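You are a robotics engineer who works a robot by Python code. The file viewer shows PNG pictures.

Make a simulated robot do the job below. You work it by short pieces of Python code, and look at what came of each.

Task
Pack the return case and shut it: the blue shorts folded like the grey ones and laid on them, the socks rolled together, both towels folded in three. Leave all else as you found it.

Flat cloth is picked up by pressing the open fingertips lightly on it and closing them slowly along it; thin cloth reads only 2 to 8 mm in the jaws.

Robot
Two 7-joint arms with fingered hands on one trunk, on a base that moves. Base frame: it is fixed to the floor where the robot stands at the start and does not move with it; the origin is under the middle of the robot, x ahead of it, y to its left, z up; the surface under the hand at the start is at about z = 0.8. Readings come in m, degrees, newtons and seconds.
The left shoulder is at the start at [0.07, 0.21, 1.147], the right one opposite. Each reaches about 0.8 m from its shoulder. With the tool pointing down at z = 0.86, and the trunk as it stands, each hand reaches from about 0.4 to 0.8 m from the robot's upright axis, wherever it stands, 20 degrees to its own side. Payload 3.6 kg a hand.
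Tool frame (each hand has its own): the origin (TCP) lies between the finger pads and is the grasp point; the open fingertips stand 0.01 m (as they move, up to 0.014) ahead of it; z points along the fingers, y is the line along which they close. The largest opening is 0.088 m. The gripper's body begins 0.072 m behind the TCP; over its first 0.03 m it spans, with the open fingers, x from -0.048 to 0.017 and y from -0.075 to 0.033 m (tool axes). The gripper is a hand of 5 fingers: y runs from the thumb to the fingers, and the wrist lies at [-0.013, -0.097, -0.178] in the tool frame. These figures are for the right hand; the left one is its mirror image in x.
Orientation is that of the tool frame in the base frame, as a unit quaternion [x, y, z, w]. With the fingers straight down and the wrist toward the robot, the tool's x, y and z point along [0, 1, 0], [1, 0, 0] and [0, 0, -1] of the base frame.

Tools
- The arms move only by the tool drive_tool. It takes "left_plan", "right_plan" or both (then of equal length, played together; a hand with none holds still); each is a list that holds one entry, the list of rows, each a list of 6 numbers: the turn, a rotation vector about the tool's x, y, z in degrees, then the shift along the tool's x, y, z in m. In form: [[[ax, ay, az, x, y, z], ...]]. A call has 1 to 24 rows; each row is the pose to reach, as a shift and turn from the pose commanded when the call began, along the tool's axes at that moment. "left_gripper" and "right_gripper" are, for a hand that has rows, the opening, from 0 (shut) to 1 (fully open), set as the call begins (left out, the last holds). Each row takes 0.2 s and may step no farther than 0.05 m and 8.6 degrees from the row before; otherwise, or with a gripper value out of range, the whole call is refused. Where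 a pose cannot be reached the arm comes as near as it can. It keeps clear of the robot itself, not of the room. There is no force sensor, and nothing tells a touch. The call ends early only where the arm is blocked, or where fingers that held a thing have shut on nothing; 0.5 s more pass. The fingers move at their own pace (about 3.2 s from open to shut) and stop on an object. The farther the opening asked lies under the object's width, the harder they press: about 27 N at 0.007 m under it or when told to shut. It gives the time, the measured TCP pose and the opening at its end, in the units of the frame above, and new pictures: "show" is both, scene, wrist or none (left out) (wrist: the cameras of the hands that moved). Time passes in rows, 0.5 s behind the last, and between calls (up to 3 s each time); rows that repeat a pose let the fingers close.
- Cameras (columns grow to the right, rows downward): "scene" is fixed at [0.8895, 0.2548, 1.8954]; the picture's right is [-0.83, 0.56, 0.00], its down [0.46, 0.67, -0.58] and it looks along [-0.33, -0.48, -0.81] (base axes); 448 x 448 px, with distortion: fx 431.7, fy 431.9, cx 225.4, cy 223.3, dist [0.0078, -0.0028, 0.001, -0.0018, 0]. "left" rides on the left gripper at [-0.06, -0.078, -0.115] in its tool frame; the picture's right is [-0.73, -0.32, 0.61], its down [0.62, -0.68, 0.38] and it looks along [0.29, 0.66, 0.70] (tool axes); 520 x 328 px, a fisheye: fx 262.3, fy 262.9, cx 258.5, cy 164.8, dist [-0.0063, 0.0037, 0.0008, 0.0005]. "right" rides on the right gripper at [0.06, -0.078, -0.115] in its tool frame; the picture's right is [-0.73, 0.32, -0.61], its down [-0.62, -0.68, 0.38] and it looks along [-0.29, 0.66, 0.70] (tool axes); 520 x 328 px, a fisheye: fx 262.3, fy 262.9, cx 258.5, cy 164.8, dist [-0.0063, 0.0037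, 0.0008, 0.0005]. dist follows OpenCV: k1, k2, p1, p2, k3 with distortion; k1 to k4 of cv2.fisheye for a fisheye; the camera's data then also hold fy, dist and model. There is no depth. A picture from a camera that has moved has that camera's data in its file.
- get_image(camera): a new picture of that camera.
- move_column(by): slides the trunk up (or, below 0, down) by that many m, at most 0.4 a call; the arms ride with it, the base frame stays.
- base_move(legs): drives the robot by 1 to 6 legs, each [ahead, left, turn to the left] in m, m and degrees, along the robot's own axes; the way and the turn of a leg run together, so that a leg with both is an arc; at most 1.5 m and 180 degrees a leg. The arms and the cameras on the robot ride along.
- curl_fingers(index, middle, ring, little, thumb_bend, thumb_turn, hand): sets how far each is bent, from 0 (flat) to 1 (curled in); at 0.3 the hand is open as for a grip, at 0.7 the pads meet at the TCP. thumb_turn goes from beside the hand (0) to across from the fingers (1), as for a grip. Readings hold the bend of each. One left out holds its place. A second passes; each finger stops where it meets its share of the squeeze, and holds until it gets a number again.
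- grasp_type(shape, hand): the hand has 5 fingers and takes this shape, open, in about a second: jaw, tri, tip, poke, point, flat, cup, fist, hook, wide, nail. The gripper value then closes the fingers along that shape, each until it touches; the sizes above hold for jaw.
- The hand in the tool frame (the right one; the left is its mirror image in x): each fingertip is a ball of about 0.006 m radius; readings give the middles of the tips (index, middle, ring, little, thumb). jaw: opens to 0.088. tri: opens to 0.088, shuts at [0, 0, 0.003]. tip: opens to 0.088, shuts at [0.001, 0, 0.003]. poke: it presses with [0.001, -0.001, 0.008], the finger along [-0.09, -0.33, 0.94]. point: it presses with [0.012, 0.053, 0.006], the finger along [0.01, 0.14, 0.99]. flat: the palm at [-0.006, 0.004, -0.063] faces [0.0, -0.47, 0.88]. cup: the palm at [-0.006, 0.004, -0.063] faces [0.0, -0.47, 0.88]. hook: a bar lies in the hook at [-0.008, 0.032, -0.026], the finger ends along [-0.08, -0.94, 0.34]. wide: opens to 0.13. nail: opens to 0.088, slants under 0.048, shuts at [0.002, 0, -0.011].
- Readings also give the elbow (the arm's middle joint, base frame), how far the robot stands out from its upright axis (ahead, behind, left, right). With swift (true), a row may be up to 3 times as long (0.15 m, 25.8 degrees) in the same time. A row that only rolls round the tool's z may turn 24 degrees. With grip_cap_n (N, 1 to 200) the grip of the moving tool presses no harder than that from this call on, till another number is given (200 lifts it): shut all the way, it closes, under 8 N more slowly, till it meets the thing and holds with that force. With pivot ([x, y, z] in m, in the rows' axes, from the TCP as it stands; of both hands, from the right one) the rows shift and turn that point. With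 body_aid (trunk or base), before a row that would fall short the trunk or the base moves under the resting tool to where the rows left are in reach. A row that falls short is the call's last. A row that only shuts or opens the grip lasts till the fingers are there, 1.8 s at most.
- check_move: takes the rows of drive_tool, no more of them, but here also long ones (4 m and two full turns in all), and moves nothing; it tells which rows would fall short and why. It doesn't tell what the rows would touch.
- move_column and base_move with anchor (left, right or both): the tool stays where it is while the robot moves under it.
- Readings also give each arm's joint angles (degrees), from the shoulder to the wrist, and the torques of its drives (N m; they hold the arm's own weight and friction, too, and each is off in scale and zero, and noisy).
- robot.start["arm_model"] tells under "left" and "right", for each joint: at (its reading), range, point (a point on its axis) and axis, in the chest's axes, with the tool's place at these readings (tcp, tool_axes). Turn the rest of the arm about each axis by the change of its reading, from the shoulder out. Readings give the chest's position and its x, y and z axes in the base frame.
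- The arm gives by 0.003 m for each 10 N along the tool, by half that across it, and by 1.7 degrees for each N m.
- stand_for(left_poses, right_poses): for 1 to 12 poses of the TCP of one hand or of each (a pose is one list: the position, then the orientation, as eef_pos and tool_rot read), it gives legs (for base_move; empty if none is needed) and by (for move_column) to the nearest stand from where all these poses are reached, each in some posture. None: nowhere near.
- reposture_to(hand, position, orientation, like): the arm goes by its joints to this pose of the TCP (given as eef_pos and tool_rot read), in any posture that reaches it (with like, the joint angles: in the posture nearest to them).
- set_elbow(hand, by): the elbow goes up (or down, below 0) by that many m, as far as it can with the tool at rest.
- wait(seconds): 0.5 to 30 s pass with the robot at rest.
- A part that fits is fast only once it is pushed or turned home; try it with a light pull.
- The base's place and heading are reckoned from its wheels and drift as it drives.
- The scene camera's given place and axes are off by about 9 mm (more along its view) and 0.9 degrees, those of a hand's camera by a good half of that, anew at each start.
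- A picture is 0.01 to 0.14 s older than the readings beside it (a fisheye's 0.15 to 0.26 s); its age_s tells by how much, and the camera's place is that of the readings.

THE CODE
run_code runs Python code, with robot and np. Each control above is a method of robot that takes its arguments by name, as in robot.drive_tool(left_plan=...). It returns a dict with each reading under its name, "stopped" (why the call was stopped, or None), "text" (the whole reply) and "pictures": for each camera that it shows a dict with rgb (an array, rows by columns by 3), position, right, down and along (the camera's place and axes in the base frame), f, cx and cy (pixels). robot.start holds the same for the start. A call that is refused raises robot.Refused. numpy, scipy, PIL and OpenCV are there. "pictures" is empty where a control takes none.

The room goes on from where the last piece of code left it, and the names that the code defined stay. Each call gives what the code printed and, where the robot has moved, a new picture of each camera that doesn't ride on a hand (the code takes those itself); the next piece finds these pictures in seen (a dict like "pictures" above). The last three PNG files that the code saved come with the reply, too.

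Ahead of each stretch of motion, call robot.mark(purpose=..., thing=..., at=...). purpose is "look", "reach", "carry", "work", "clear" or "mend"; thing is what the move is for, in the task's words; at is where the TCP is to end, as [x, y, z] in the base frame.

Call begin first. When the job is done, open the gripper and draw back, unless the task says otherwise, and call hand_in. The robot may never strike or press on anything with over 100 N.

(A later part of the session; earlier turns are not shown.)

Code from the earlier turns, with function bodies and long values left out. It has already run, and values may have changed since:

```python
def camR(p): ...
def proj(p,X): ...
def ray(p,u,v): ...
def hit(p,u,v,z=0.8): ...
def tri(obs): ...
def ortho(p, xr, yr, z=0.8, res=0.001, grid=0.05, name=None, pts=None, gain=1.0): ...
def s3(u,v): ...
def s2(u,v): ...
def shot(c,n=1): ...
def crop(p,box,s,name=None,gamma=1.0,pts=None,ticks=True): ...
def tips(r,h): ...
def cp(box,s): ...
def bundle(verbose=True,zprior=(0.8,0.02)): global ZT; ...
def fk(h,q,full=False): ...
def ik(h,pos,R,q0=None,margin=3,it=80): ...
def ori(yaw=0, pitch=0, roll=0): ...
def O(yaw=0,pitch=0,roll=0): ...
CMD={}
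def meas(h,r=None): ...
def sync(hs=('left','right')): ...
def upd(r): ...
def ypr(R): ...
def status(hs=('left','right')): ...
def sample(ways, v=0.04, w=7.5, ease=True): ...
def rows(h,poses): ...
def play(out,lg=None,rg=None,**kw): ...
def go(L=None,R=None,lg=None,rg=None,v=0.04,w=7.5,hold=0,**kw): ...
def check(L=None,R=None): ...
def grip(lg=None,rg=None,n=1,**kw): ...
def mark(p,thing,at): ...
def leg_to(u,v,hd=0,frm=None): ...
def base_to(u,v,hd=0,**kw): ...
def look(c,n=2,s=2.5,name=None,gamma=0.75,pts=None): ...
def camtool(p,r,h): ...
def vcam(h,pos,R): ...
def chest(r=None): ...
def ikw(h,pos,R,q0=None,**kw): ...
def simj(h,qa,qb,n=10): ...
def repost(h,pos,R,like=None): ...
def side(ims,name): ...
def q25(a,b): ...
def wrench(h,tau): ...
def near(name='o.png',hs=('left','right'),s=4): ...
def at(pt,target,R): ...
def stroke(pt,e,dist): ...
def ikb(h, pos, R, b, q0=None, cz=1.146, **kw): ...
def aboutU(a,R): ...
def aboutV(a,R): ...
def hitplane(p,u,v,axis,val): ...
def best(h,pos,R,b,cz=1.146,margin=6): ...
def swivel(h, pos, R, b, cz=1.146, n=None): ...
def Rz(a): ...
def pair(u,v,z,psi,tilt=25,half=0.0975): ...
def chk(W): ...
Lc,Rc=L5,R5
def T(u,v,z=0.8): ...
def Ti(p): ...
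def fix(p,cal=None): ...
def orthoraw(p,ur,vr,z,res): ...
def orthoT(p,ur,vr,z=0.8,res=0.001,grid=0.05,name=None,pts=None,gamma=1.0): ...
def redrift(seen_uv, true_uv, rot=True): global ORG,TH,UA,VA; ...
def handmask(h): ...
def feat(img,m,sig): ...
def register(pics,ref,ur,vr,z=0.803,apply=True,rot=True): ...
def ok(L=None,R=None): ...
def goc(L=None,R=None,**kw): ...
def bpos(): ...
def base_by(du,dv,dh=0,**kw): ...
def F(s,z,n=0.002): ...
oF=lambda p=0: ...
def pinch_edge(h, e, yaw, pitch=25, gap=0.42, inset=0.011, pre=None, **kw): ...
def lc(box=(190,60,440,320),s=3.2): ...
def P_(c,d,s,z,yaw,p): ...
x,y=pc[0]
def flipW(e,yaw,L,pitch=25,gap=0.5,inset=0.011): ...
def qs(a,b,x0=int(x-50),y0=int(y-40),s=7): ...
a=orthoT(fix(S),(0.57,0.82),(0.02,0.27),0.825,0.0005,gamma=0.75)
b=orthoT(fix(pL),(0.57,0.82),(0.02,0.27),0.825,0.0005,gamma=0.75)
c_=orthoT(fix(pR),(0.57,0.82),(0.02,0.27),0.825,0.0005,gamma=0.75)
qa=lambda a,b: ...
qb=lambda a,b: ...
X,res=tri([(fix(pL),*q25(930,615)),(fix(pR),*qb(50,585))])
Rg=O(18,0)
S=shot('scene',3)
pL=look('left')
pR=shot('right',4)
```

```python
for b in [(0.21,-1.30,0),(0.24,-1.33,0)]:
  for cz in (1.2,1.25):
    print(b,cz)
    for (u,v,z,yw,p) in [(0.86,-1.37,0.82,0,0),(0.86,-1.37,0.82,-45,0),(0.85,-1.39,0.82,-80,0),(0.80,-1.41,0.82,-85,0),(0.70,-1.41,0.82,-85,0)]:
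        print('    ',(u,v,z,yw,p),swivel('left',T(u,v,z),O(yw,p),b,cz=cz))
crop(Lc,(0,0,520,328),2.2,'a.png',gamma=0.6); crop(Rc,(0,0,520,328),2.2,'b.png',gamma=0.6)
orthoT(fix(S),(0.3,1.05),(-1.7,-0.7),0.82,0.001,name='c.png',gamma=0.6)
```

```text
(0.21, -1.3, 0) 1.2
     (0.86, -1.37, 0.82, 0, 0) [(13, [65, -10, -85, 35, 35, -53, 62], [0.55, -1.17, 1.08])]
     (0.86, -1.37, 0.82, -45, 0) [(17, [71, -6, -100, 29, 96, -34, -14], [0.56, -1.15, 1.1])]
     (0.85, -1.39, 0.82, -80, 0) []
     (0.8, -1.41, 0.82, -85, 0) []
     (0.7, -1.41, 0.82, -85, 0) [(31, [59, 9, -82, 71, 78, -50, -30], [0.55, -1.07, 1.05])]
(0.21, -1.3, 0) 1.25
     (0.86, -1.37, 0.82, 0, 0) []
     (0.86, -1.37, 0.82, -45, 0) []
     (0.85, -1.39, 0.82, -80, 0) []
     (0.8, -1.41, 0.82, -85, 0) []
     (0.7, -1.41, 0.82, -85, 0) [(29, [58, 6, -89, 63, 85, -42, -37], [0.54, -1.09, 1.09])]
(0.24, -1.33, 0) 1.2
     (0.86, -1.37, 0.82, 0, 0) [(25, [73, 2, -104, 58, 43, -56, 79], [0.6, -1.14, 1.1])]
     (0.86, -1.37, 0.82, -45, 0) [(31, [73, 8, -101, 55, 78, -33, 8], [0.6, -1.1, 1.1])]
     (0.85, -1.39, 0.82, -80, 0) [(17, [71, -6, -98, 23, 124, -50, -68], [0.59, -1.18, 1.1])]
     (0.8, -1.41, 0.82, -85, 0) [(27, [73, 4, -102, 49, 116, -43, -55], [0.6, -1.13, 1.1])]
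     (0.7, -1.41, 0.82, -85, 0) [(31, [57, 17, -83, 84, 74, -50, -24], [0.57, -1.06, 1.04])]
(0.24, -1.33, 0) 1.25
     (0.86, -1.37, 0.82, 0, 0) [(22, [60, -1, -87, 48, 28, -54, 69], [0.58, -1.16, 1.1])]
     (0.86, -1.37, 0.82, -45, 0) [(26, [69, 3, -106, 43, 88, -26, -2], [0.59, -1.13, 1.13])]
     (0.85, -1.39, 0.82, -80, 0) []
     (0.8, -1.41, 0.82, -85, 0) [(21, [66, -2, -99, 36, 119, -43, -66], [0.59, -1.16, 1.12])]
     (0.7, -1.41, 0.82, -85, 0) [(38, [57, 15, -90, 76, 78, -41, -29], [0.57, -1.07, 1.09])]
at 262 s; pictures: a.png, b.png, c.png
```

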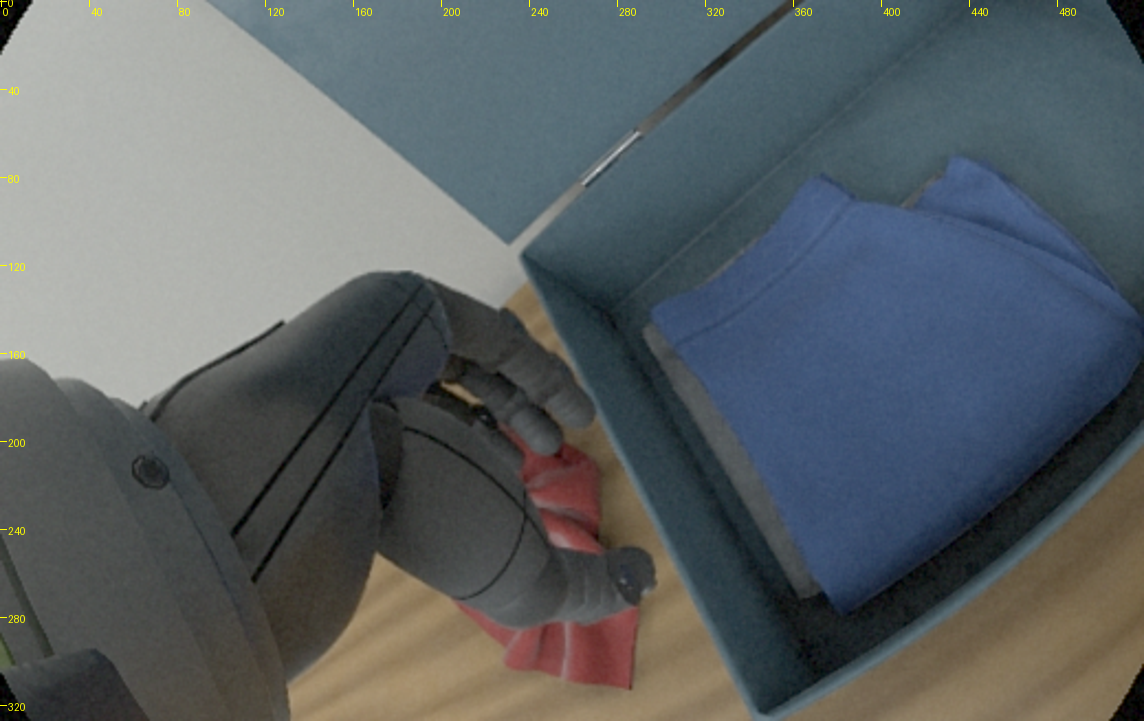

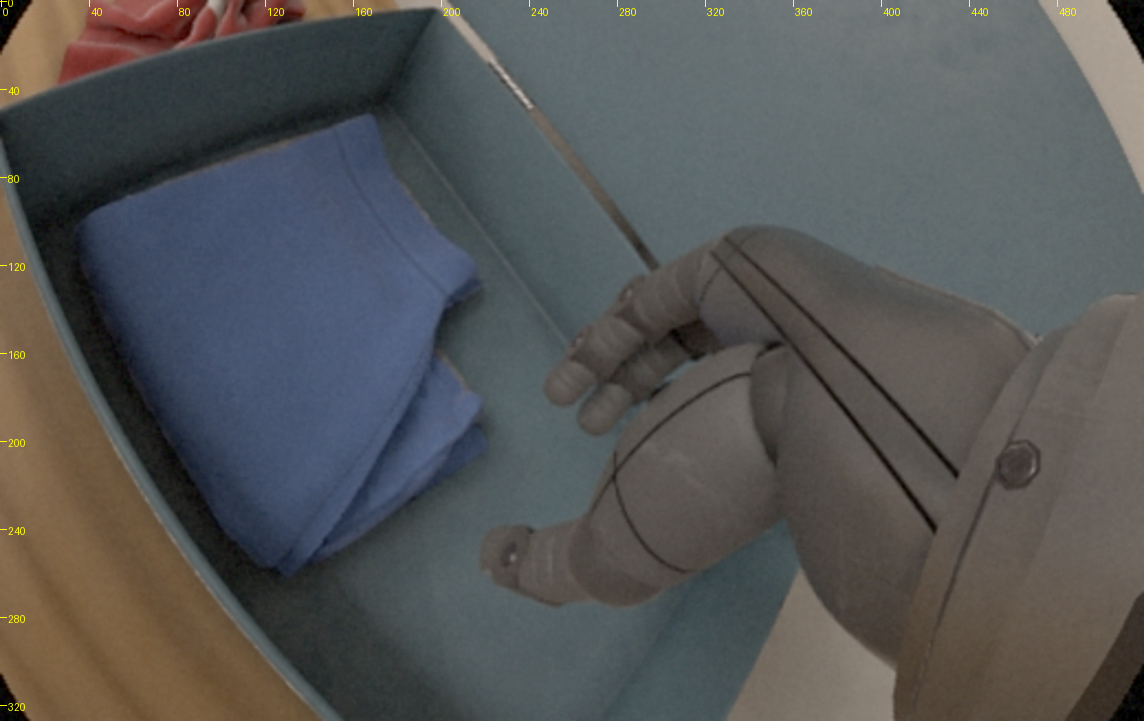

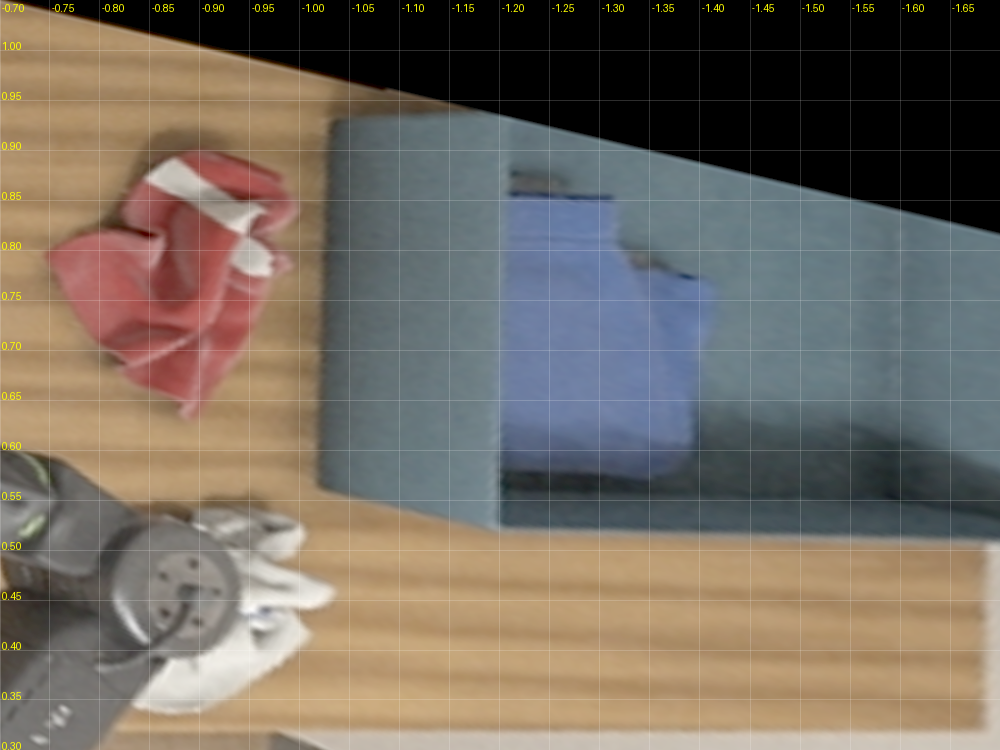

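```python
pr=Ti(CMD['right'][0]); print(pr)
mark('carry','socks',T(0.858,-1.35,0.82))
goc(L=[(T(0.715,0.135,1.02),O(15,0))],R=[(T(pr[0]-0.01,pr[1],1.03),O(30,0))],v=0.045)
print(leg_to(0.225,-1.33,0))
u0,v0,h0=bpos()
l1=leg_to(0.215,-0.40,0)
legs=[l1,[0.01,-0.93,0]]
print(legs)
r=robot.base_move(legs=legs); upd(r); sync(); print(r['stopped'],bpos())
S=shot('scene',3); pL=look('left'); pR=look('right'); status(['left','right'])
```

```text
[ 0.77939655 -0.16358928  0.9602    ]
[-0.2041654127677612, -1.2331470649380338, -17.33542484665639]
[[-0.07339849856605386, -0.30873967082923104, -17.33542484665639], [0.01, -0.93, 0]]
STOPPED: stopped in leg 2: the robot was blocked (the scanner: something stands in an arm's way); the commanded pose is now the measured one
stopped in leg 2: the robot was blocked (the scanner: something stands in an arm's way); the commanded pose is now the measured one (np.float64(0.23228897645402163), np.float64(-1.2503867985797728), np.float64(1.035424846656389))
left uvz [ 0.7501 -1.1716  1.0196] ypr [-1.1 -0.1  0.2] err mm [0. 0. 0.] gap 0.0174 q [118.0, 32.3, -113.1, 113.9, 70.6, -67.0, 84.9] elb [0.499, -0.922, 1.267]
right uvz [ 0.719  -1.4736  1.0294] ypr [14.  -0.2 -0.1] err mm [0. 0. 0.] gap 0.0347 q [86.7, 68.8, -74.0, 125.0, 70.7, -74.5, 44.9] elb [0.379, -1.758, 1.149]
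base [ 0.232 -1.25 ] 1.0 chest z 1.1487 t 273.8
at 274 s; pictures: scene, left.png, right.png
```

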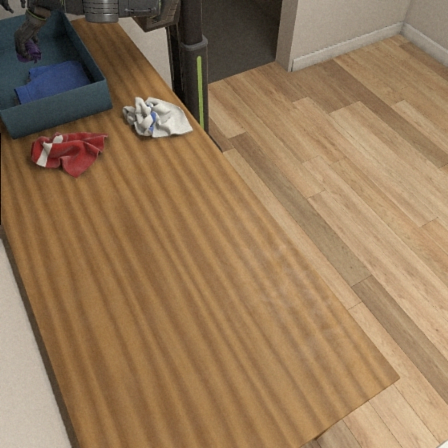

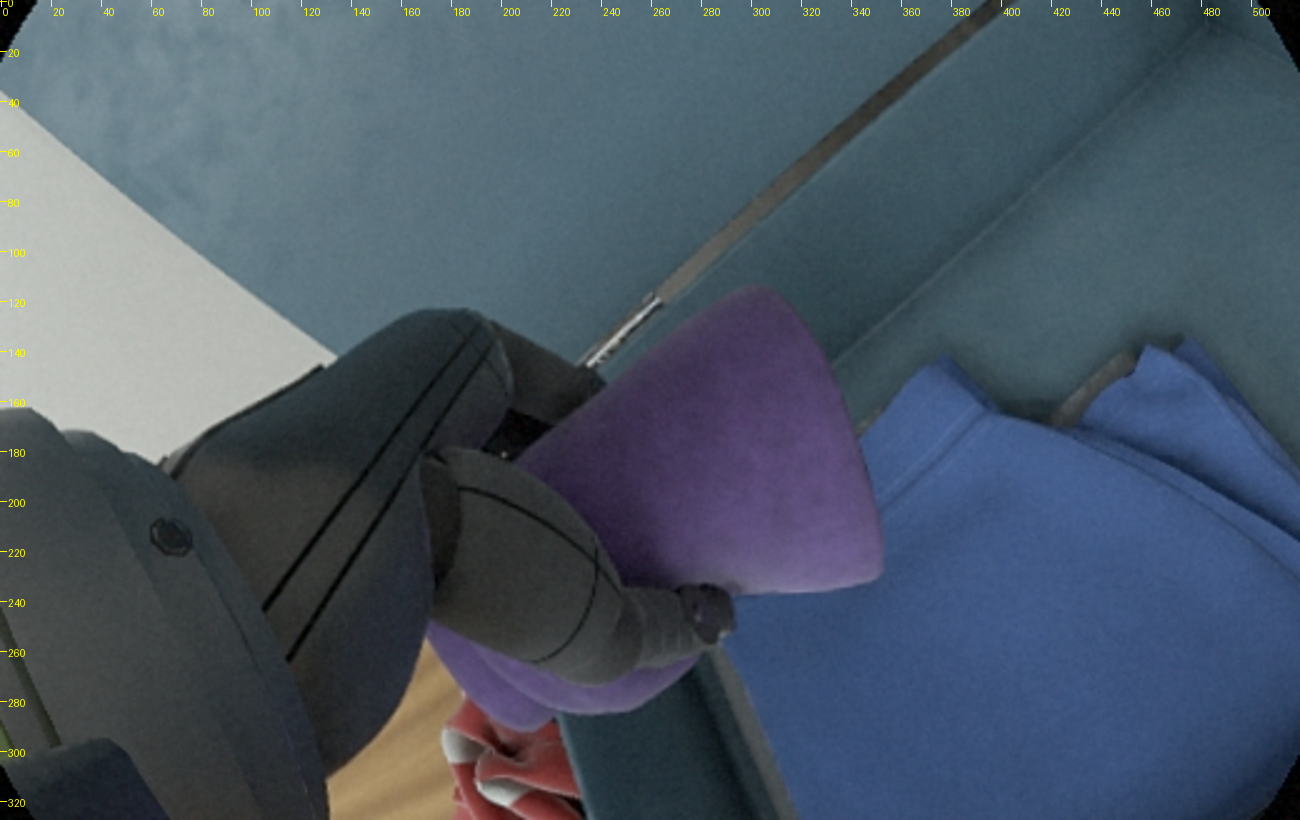

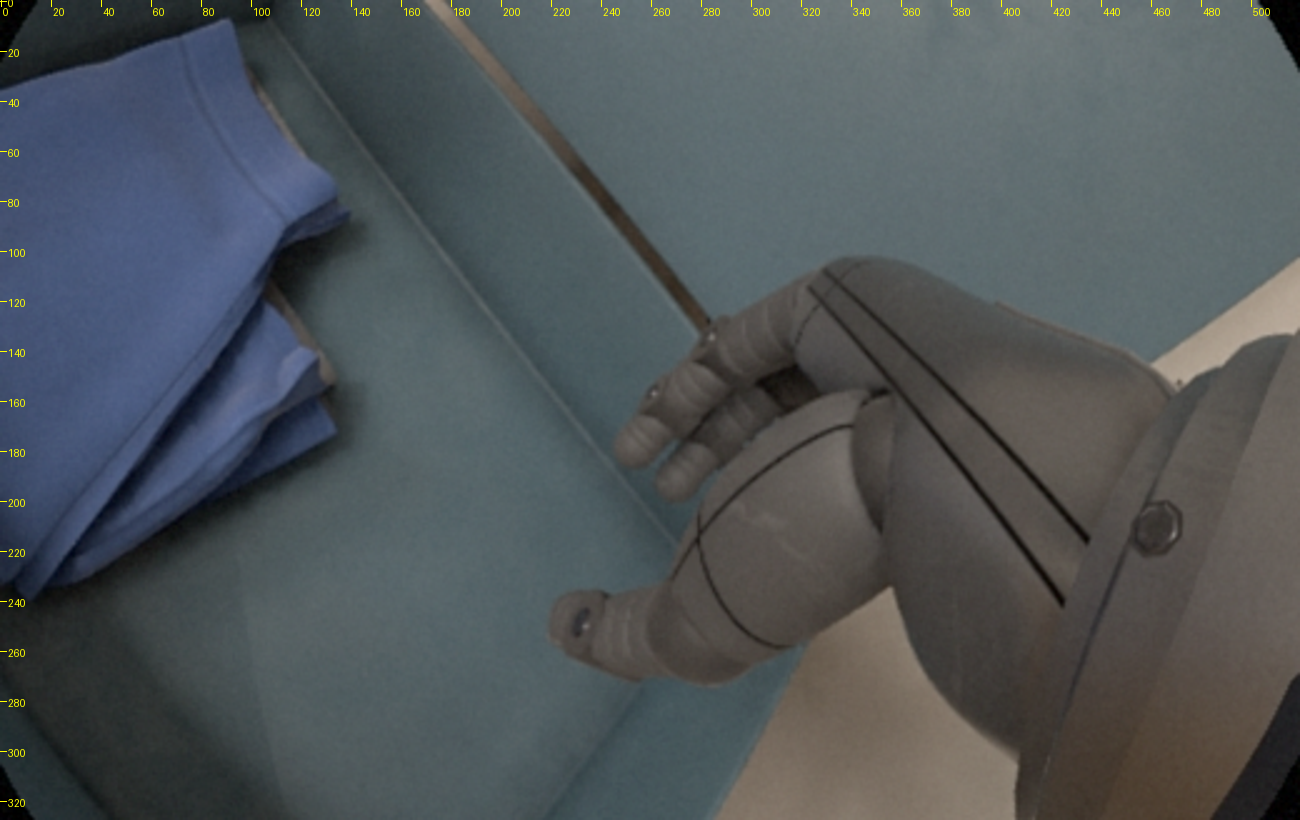

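```python
fL,fR=fix(pL),fix(pR)
for nm,a,b in [('waist corner',(945,357),(333,183)),('leg corner top',(1148,345),(315,352)),('leg corner low',(1188,337),(336,433))]:
    X,res=tri([(fL,*q25(*a)),(fR,*q25(*b))]); print(nm,Ti(X).round(3),res)
print('far floor edge L',[Ti(hit(fL,*q25(*a),0.806)).round(3) for a in [(835,362),(1000,210),(1208,22)]])
print('far floor edge R',[Ti(hit(fR,*q25(*a),0.806)).round(3) for a in [(275,25),(440,250),(660,528)]])
print('right floor edge R',[Ti(hit(fR,*q25(*a),0.806)).round(3) for a in [(642,690),(548,815)]])
print('near floor edge R',[Ti(hit(fR,*q25(*a),0.806)).round(3) for a in [(5,680),(105,815)]])
print('far rim L',[Ti(hit(fL,*q25(*a),0.93)).round(3) for a in [(670,300),(840,155),(1005,8)]])
print('far rim R',[Ti(hit(fR,*q25(*a),0.93)).round(3) for a in [(425,3),(560,165),(700,330)]])
print('right rim R',[Ti(hit(fR,*q25(*a),0.93)).round(3) for a in [(808,643),(718,815)]])
print('left rim L',[Ti(hit(fL,*q25(*a),0.93)).round(3) for a in [(557,718),(590,815)]])
a=orthoT(fL,(0.55,1.0),(-1.68,-1.0),0.83,0.001,gamma=0.7); b=orthoT(fR,(0.55,1.0),(-1.68,-1.0),0.83,0.001,gamma=0.7); side([a,b],'a.png')
crop(S,(0,0,220,200),5,'b.png',gamma=0.7)
```

```text
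waist corner [ 0.834 -1.269  0.867] [0.0005 0.0005]
leg corner top [ 0.773 -1.347  0.853] [0.0002 0.0002]
leg corner low [ 0.772 -1.381  0.818] [0.0005 0.0005]
far floor edge L [array([ 0.919, -1.225,  0.806]), array([ 0.921, -1.372,  0.806]), array([ 0.913, -1.617,  0.806])]
far floor edge R [array([ 0.923, -1.06 ,  0.806]), array([ 0.917, -1.313,  0.806]), array([ 0.913, -1.557,  0.806])]
right floor edge R [array([ 0.815, -1.615,  0.806]), array([ 0.714, -1.613,  0.806])]
near floor edge R [array([ 0.552, -1.372,  0.806]), array([ 0.55 , -1.447,  0.806])]
far rim L [array([ 0.923, -1.185,  0.93 ]), array([ 0.918, -1.297,  0.93 ]), array([ 0.921, -1.425,  0.93 ])]
far rim R [array([ 0.923, -1.2  ,  0.93 ]), array([ 0.918, -1.343,  0.93 ]), array([ 0.922, -1.463,  0.93 ])]
right rim R [array([ 0.835, -1.617,  0.93 ]), array([ 0.73 , -1.616,  0.93 ])]
left rim L [array([ 0.774, -1.043,  0.93 ]), array([ 0.727, -1.043,  0.93 ])]
at 274 s; pictures: a.png, b.png
```

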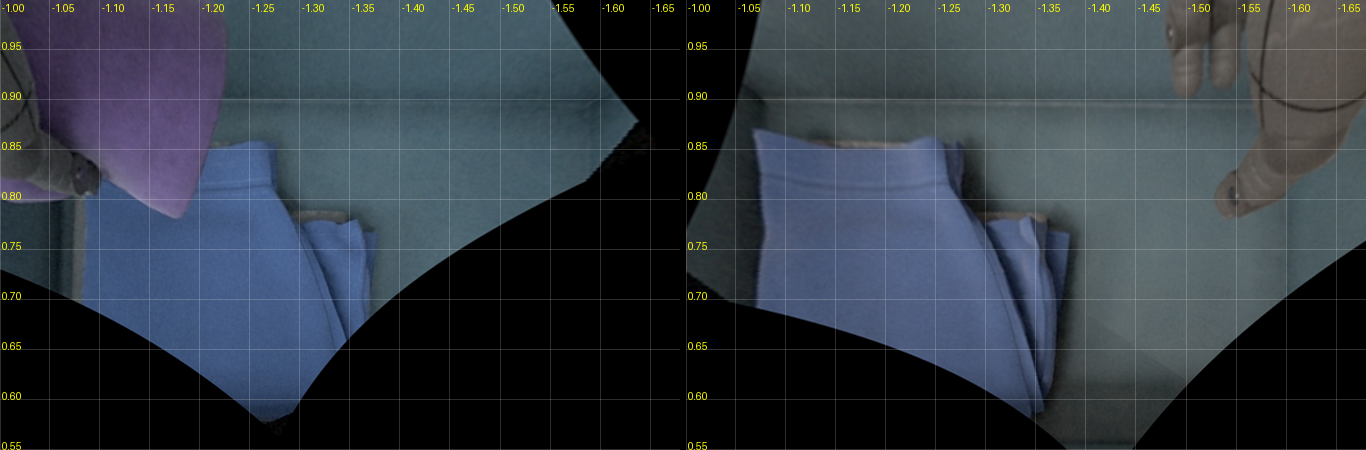

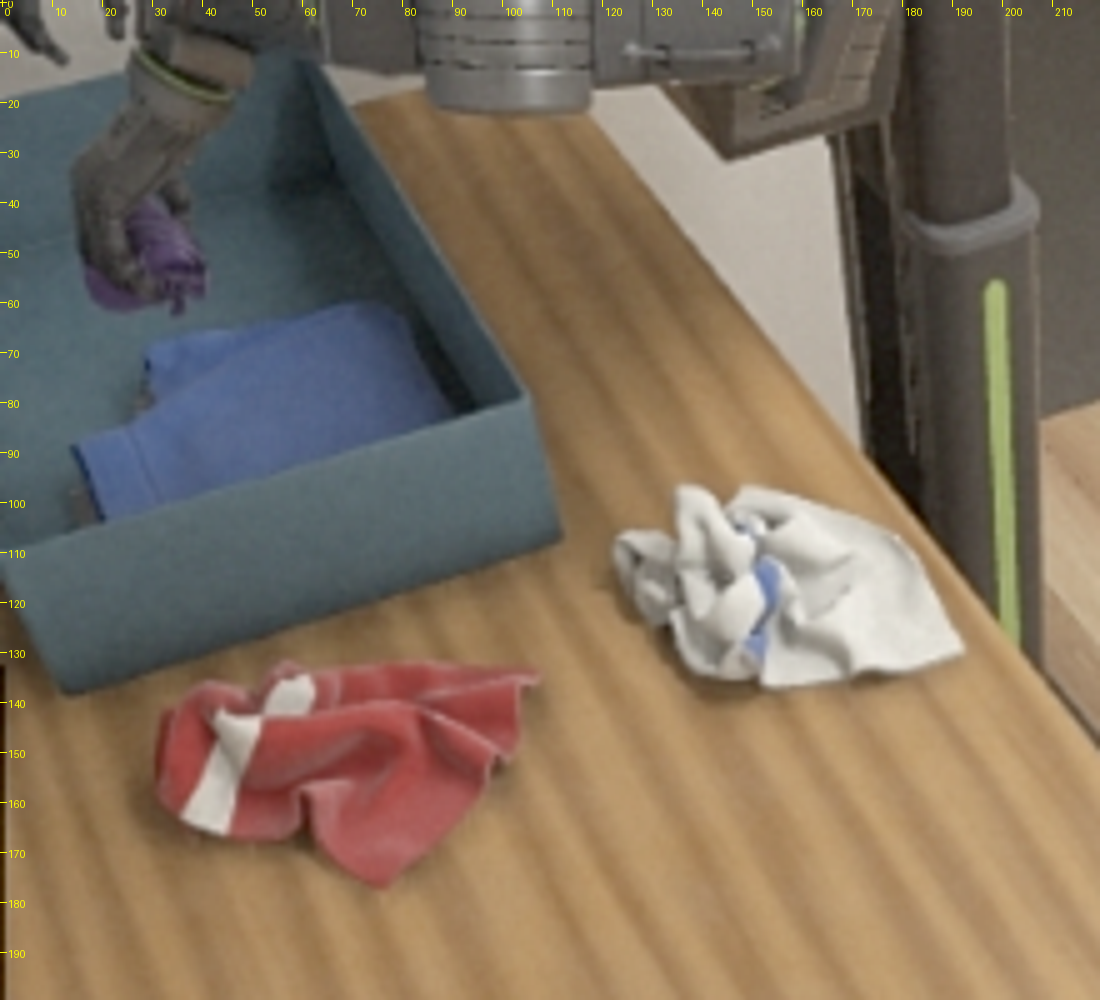

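```python
print('wall foot',[Ti(hit(fix(S),*a,0.0)).round(2) for a in [(291,70),(400,37)]])
Rg=O(-6,0)
W=[(T(0.81,-1.27,0.96),Rg),(T(0.845,-1.338,0.90),Rg),(T(0.848,-1.343,0.86),Rg),(T(0.848,-1.343,0.8205),Rg)]
print(ok(W))
mark('carry','socks',W[-1][0])
goc(L=W[:3],v=[0.04,0.035,0.025])
pL=look('left'); pR=look('right'); status(['left'])
```

```text
wall foot [array([-0.95, -1.8 ,  0.  ]), array([-1.96, -1.73,  0.  ])]
True
left uvz [ 0.8483 -1.3433  0.8601] ypr [-5.9  0.2  0.1] err mm [ 0.3 -0.3  0.1] gap 0.0177 q [86.6, -3.5, -107.4, 62.2, 57.4, -57.7, 74.6] elb [0.553, -1.11, 1.121]
base [ 0.232 -1.25 ] 1.0 chest z 1.148 t 276.1
at 276 s; pictures: scene, left.png, right.png
```

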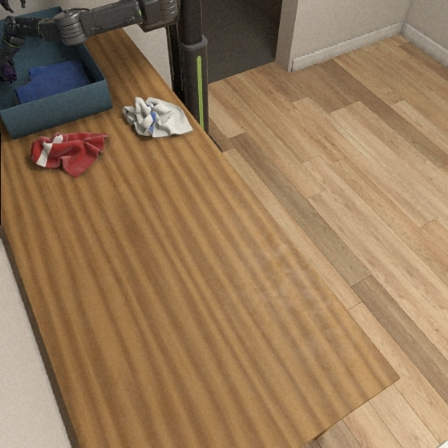

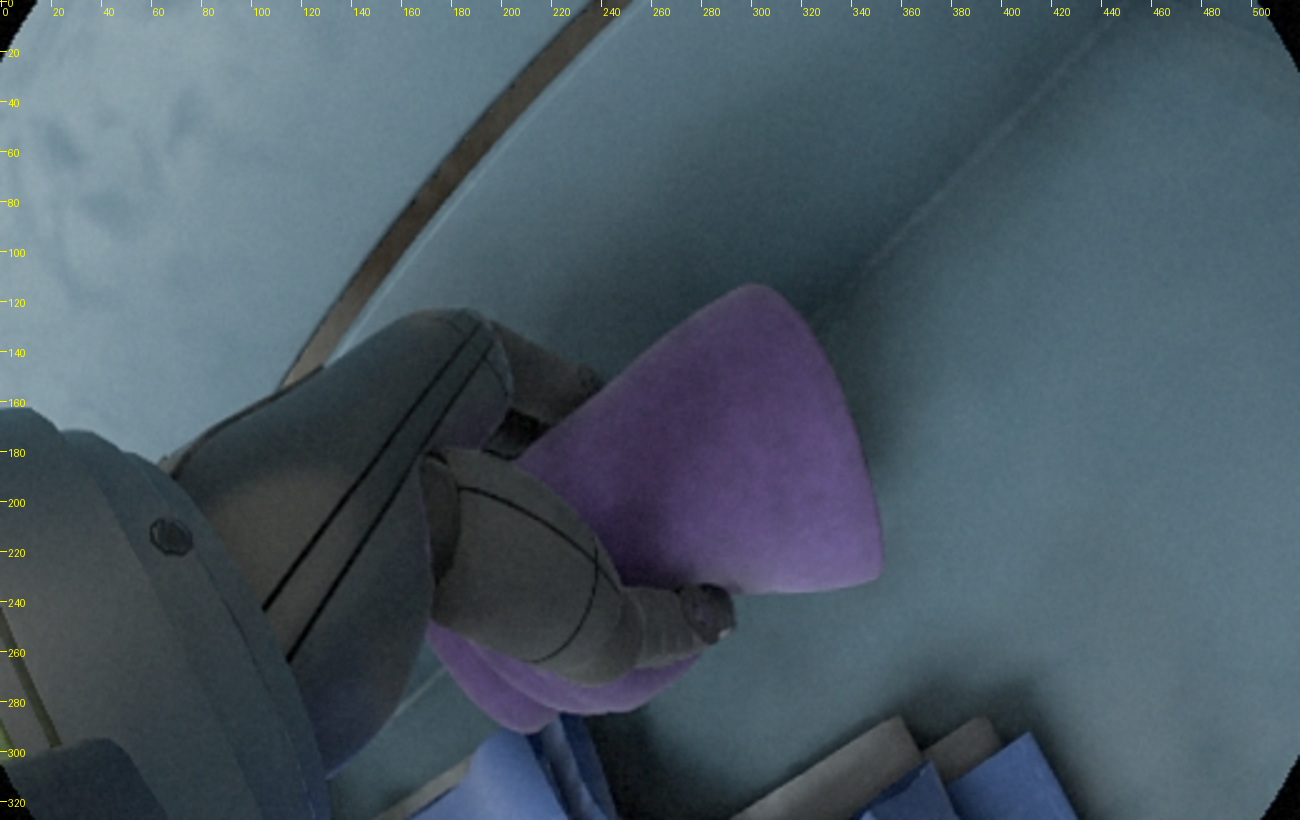

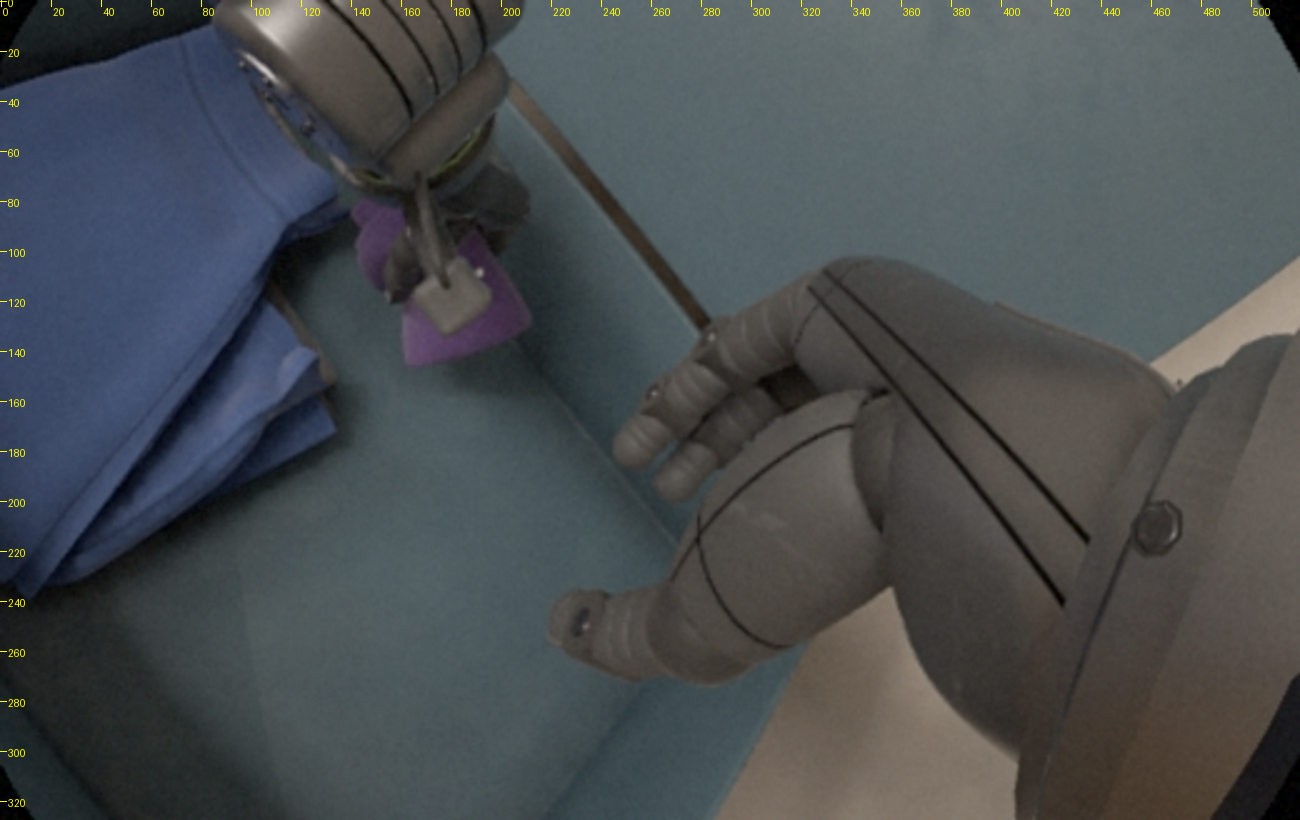

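```python
goc(L=[(T(0.850,-1.347,0.822),Rg)],v=0.02)
mark('clear','socks',T(0.80,-1.28,0.97))
play({'left':[CMD['left']]*9},lg=0.8); status(['left'])
pL0=look('left',name='b.png')
goc(L=[(T(0.850,-1.347,0.86),Rg),(T(0.845,-1.342,0.90),Rg),(T(0.81,-1.27,0.965),Rg)],v=[0.02,0.03,0.04])
pL=look('left'); pR=look('right'); status(['left'])
```

```text
left uvz [ 0.8507 -1.3477  0.8221] ypr [-5.9  0.2  0.1] err mm [ 0.7 -0.7  0.1] gap 0.0725 q [78.1, -5.2, -101.9, 56.1, 49.3, -57.3, 71.5] elb [0.545, -1.12, 1.081]
base [ 0.232 -1.25 ] 1.0 chest z 1.1492 t 279.6
left uvz [ 0.8098 -1.2706  0.9653] ypr [-5.9  0.4 -0.1] err mm [-0.2 -0.6  0.3] gap 0.0694 q [97.0, 15.7, -99.9, 90.8, 60.0, -69.6, 76.3] elb [0.552, -1.009, 1.181]
base [ 0.232 -1.25 ] 1.0 chest z 1.149 t 281.3
at 281 s; pictures: scene, b.png, left.png, right.png
```

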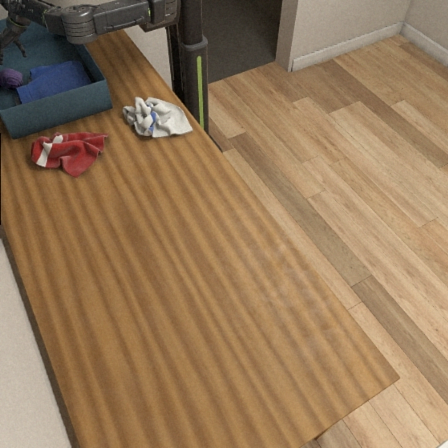

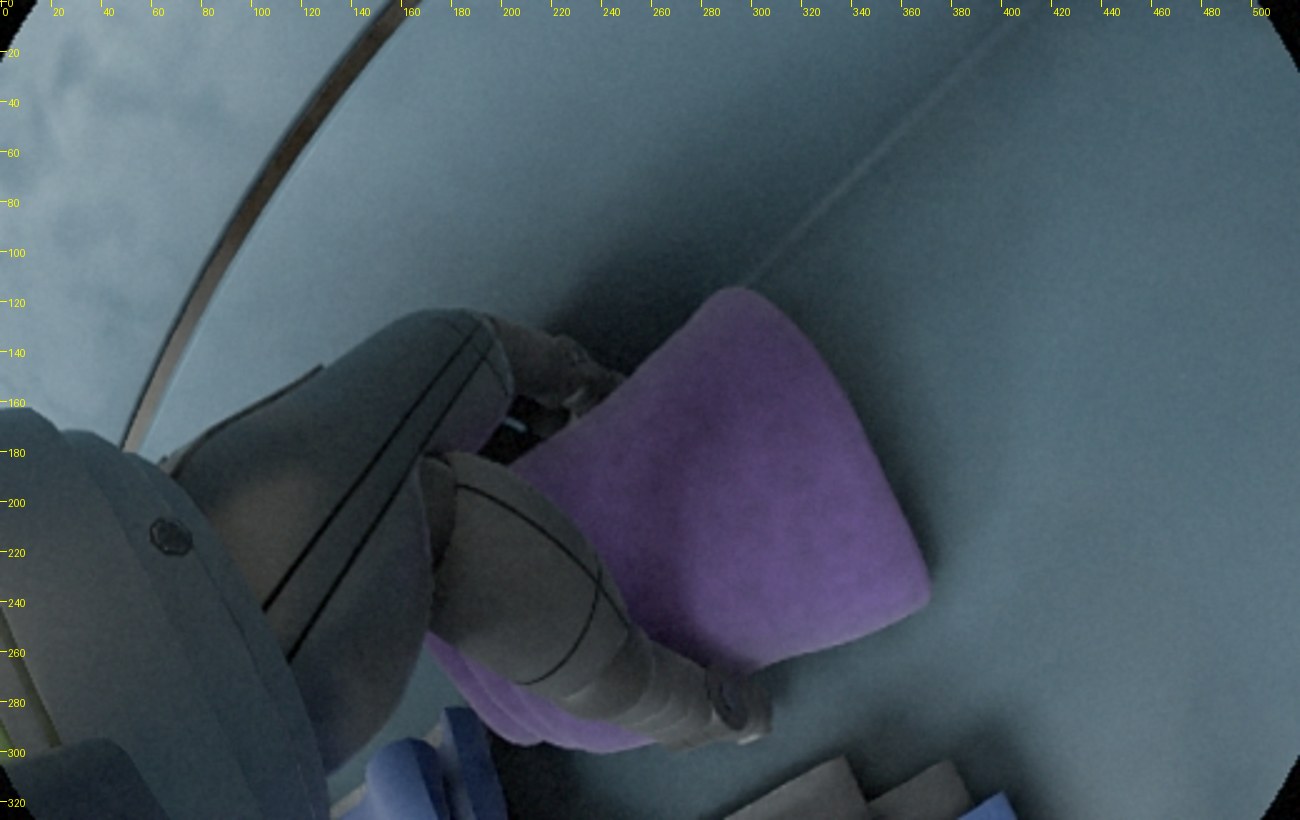

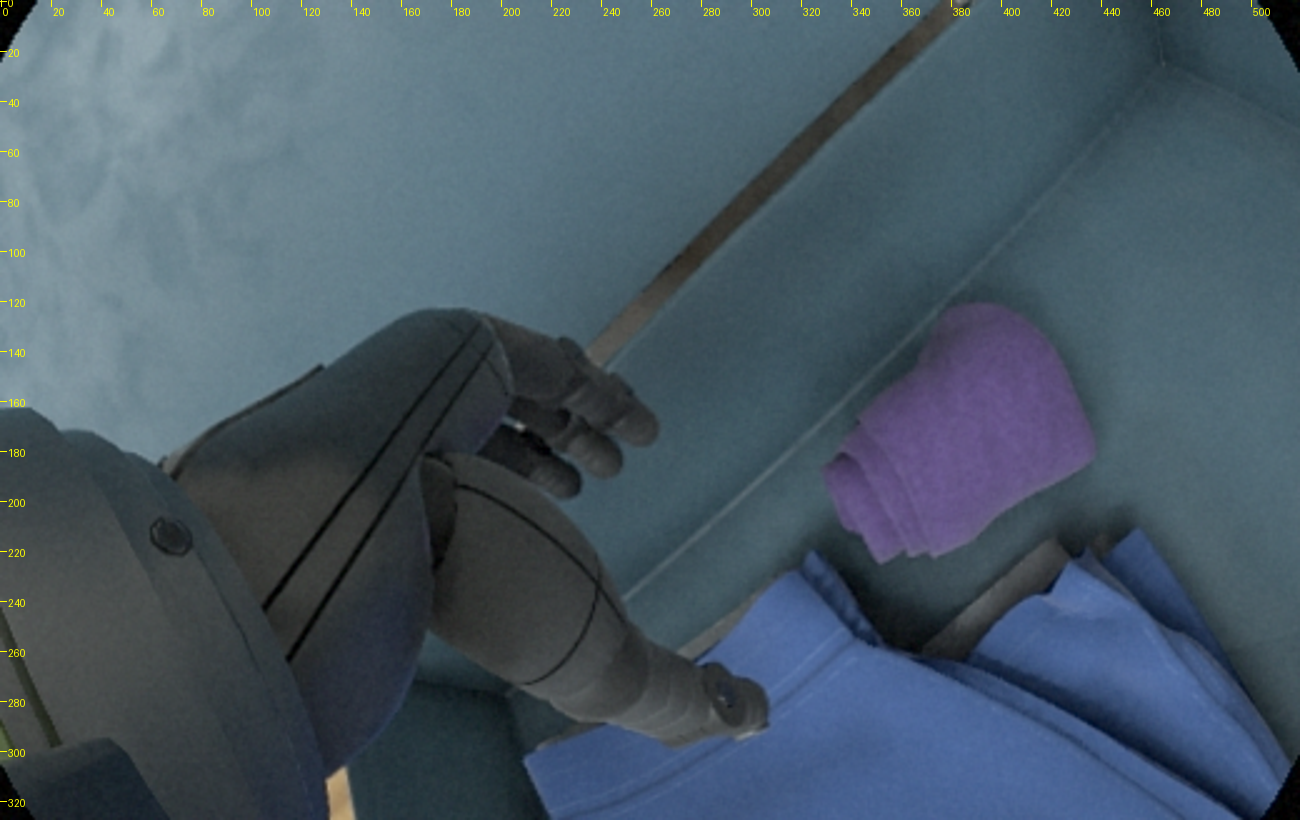

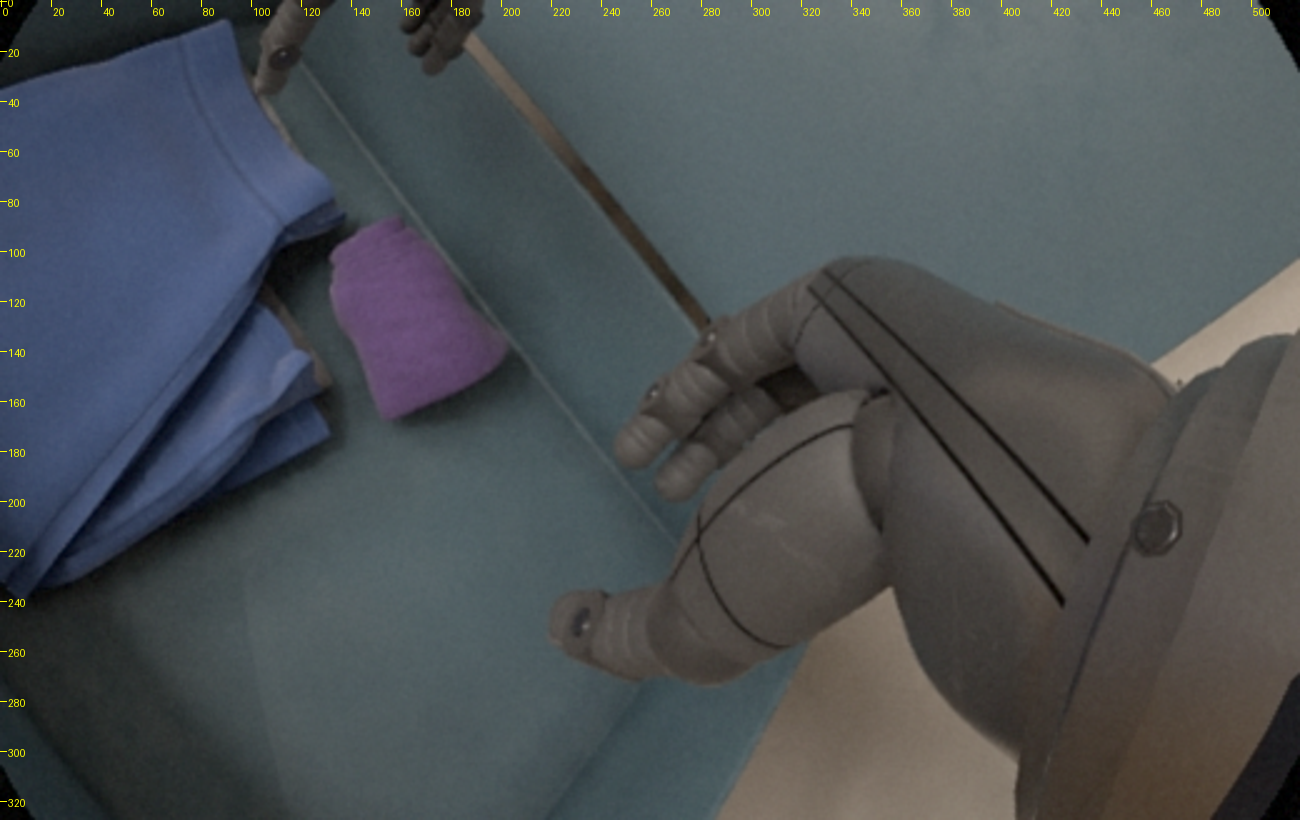

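```python
St=shot('scene',10)
crop(St,(20,120,120,185),12,'a.png',gamma=0.75)
crop(St,(115,88,200,148),14,'b.png',gamma=1.2)
orthoT(fix(St),(0.28,0.95),(-1.12,-0.68),0.805,0.0007,name='c.png',gamma=0.9)
```

```text
at 281 s; pictures: a.png, b.png, c.png
```

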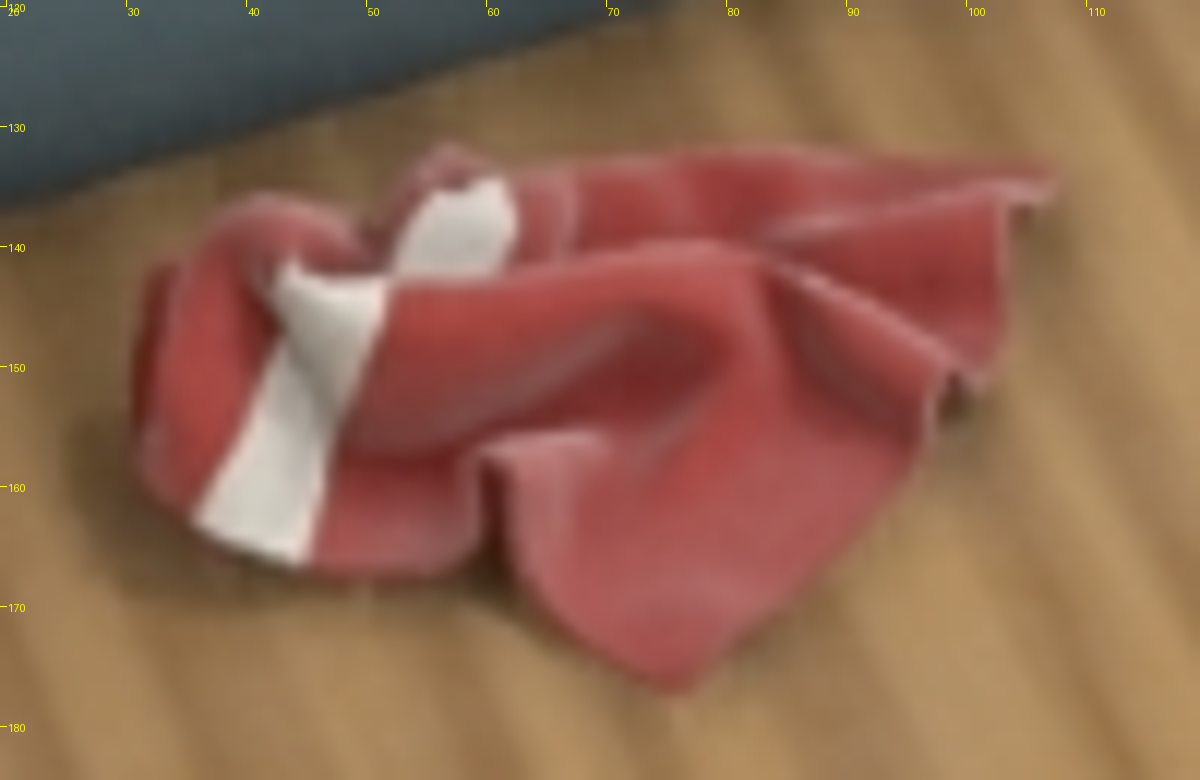

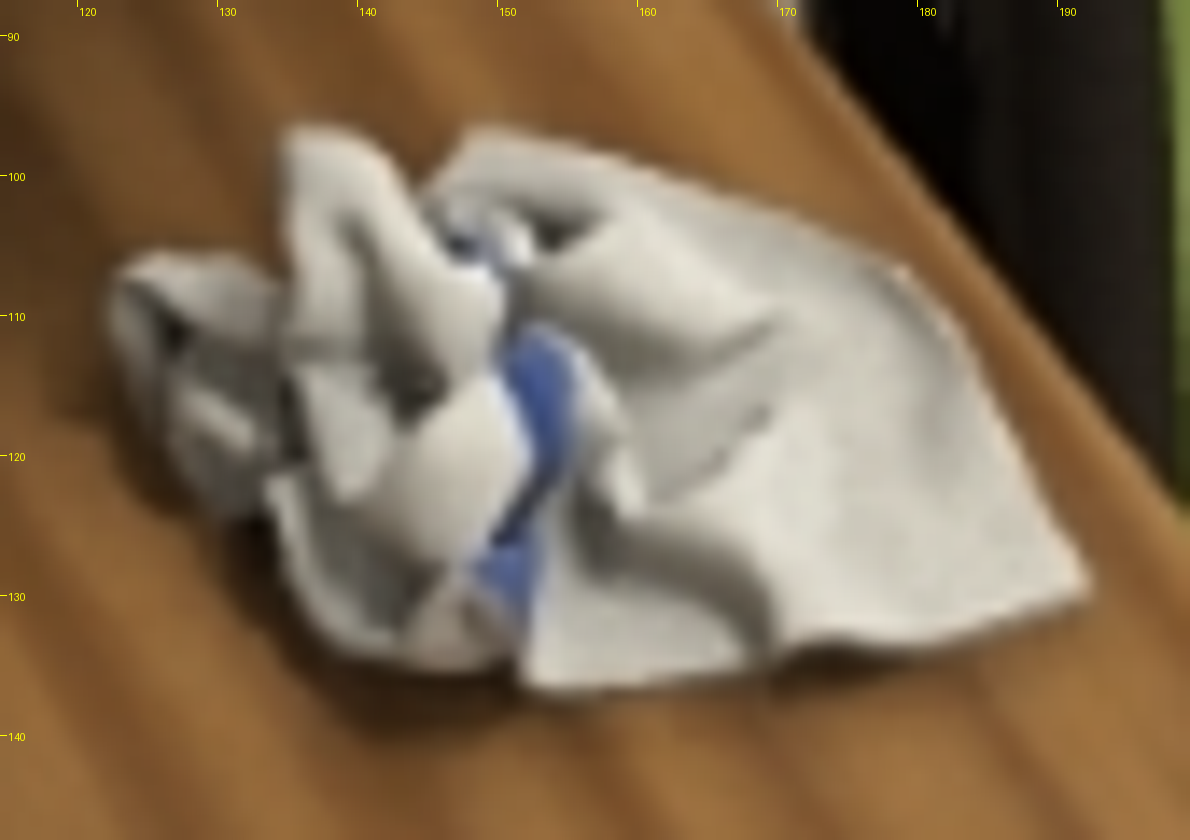

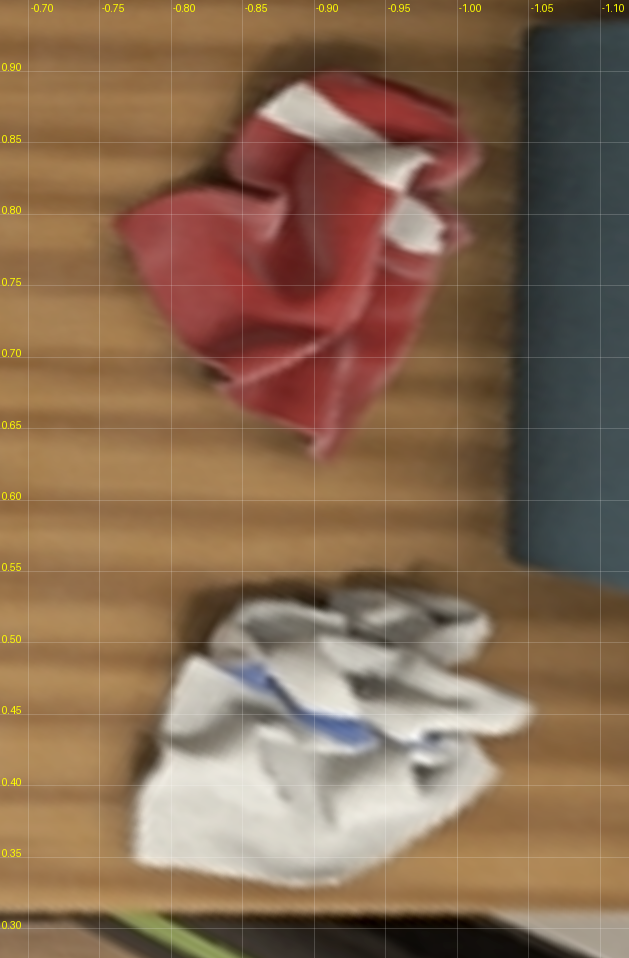

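```python
b=(0.20,-0.60,-27)
for cz in (1.148,1.25):
    print(cz,swivel('left',T(0.795,-0.785,0.81),O(-90,15),b,cz=cz), swivel('right',T(0.645,-0.90,0.81),O(-15,15),b,cz=cz))
# reach table for square two-hand work (left hand; the right is its mirror)
import time; t0=time.time()
for cz in (1.15,1.25,1.35):
  for z,p,yw in [(0.81,10,-10),(0.81,-10,-10),(0.82,-35,-20),(0.82,25,-15),(0.97,0,-20),(1.10,20,-20),(1.30,40,-20)]:
    row=[]
    for a in (0.36,0.42,0.48,0.54,0.60,0.66,0.72,0.78):
        s=swivel('left',T(a,0.14,z),O(yw,p),(0,0,0),cz=cz); row.append(s[0][0] if s else None)
    print(cz,(z,p,yw),row)
print(time.time()-t0)
```

```text
1.148 [(44, [63, 35, -79, 68, 113, -37, -55], [0.64, -0.42, 1.03])] [(23, [86, 31, -123, 109, 12, -58, 106], [0.35, -1.07, 1.11])]
1.25 [(21, [72, 21, -126, 46, 13, 30, 70], [0.64, -0.49, 1.14])] [(32, [17, 20, -44, 93, -6, -49, 43], [0.22, -0.94, 0.97])]
1.15 (0.81, 10, -10) [2, 11, 21, 28, 36, 41, 45, None]
1.15 (0.81, -10, -10) [8, 17, 23, 28, 33, 36, None, None]
1.15 (0.82, -35, -20) [15, 17, 19, 22, 16, None, None, None]
1.15 (0.82, 25, -15) [2, 10, 20, 31, 41, 49, 52, 27]
1.15 (0.97, 0, -20) [None, 5, 18, 25, 30, 32, 33, None]
1.15 (1.1, 20, -20) [None, None, 9, 22, 32, 37, 42, 41]
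1.15 (1.3, 40, -20) [2, 9, 18, 26, 32, 39, 44, 38]
1.25 (0.81, 10, -10) [19, 27, 28, 36, 42, 48, 18, None]
1.25 (0.81, -10, -10) [18, 25, 31, 35, 37, 35, None, None]
1.25 (0.82, -35, -20) [22, 24, 25, 23, None, None, None, None]
1.25 (0.82, 25, -15) [21, 28, 37, 48, 52, 53, 36, None]
1.25 (0.97, 0, -20) [None, 9, 22, 33, 38, 38, 42, None]
1.25 (1.1, 20, -20) [None, None, 7, 20, 34, 44, 45, 45]
1.25 (1.3, 40, -20) [None, None, 6, 18, 31, 43, 51, 52]
1.35 (0.81, 10, -10) [41, 43, 45, 48, 45, None, None, None]
1.35 (0.81, -10, -10) [28, 32, 38, 45, 35, None, None, None]
1.35 (0.82, -35, -20) [26, 28, 30, 20, None, None, None, None]
1.35 (0.82, 25, -15) [45, 50, 55, 52, 48, 20, None, None]
1.35 (0.97, 0, -20) [10, 20, 32, 36, 42, 45, 19, None]
1.35 (1.1, 20, -20) [None, 0, 12, 24, 38, 47, 51, 37]
1.35 (1.3, 40, -20) [None, None, None, 12, 26, 41, 51, 54]
3.2746973037719727
at 281 s; pictures: none, as the robot has not moved
```

```python
Lcase,Rcase=pL,pR
mark('reach','red towel',T(0.795,-0.785,0.81))
r=robot.move_column(by=0.10); upd(r); sync()
r=base_to(0.20,-0.61,-27); print(r['stopped'])
S=shot('scene',3); pL=look('left'); pR=look('right'); status(['left','right'])
```

```text
None
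left uvz [ 0.7033 -0.8785  1.0652] ypr [-32.6   0.2   0.1] err mm [0. 0. 0.] gap 0.0694 q [97.5, 15.6, -100.2, 90.7, 60.6, -69.5, 76.2] elb [0.614, -0.555, 1.282]
right uvz [ 0.5304 -1.0196  1.1295] ypr [-12.6  -0.1  -0.1] err mm [0. 0. 0.] gap 0.0347 q [87.1, 68.8, -74.2, 125.1, 70.9, -74.5, 44.9] elb [0.122, -1.146, 1.249]
base [ 0.192 -0.604] -25.5 chest z 1.2478 t 287.2
at 287 s; pictures: scene, left.png, right.png
```

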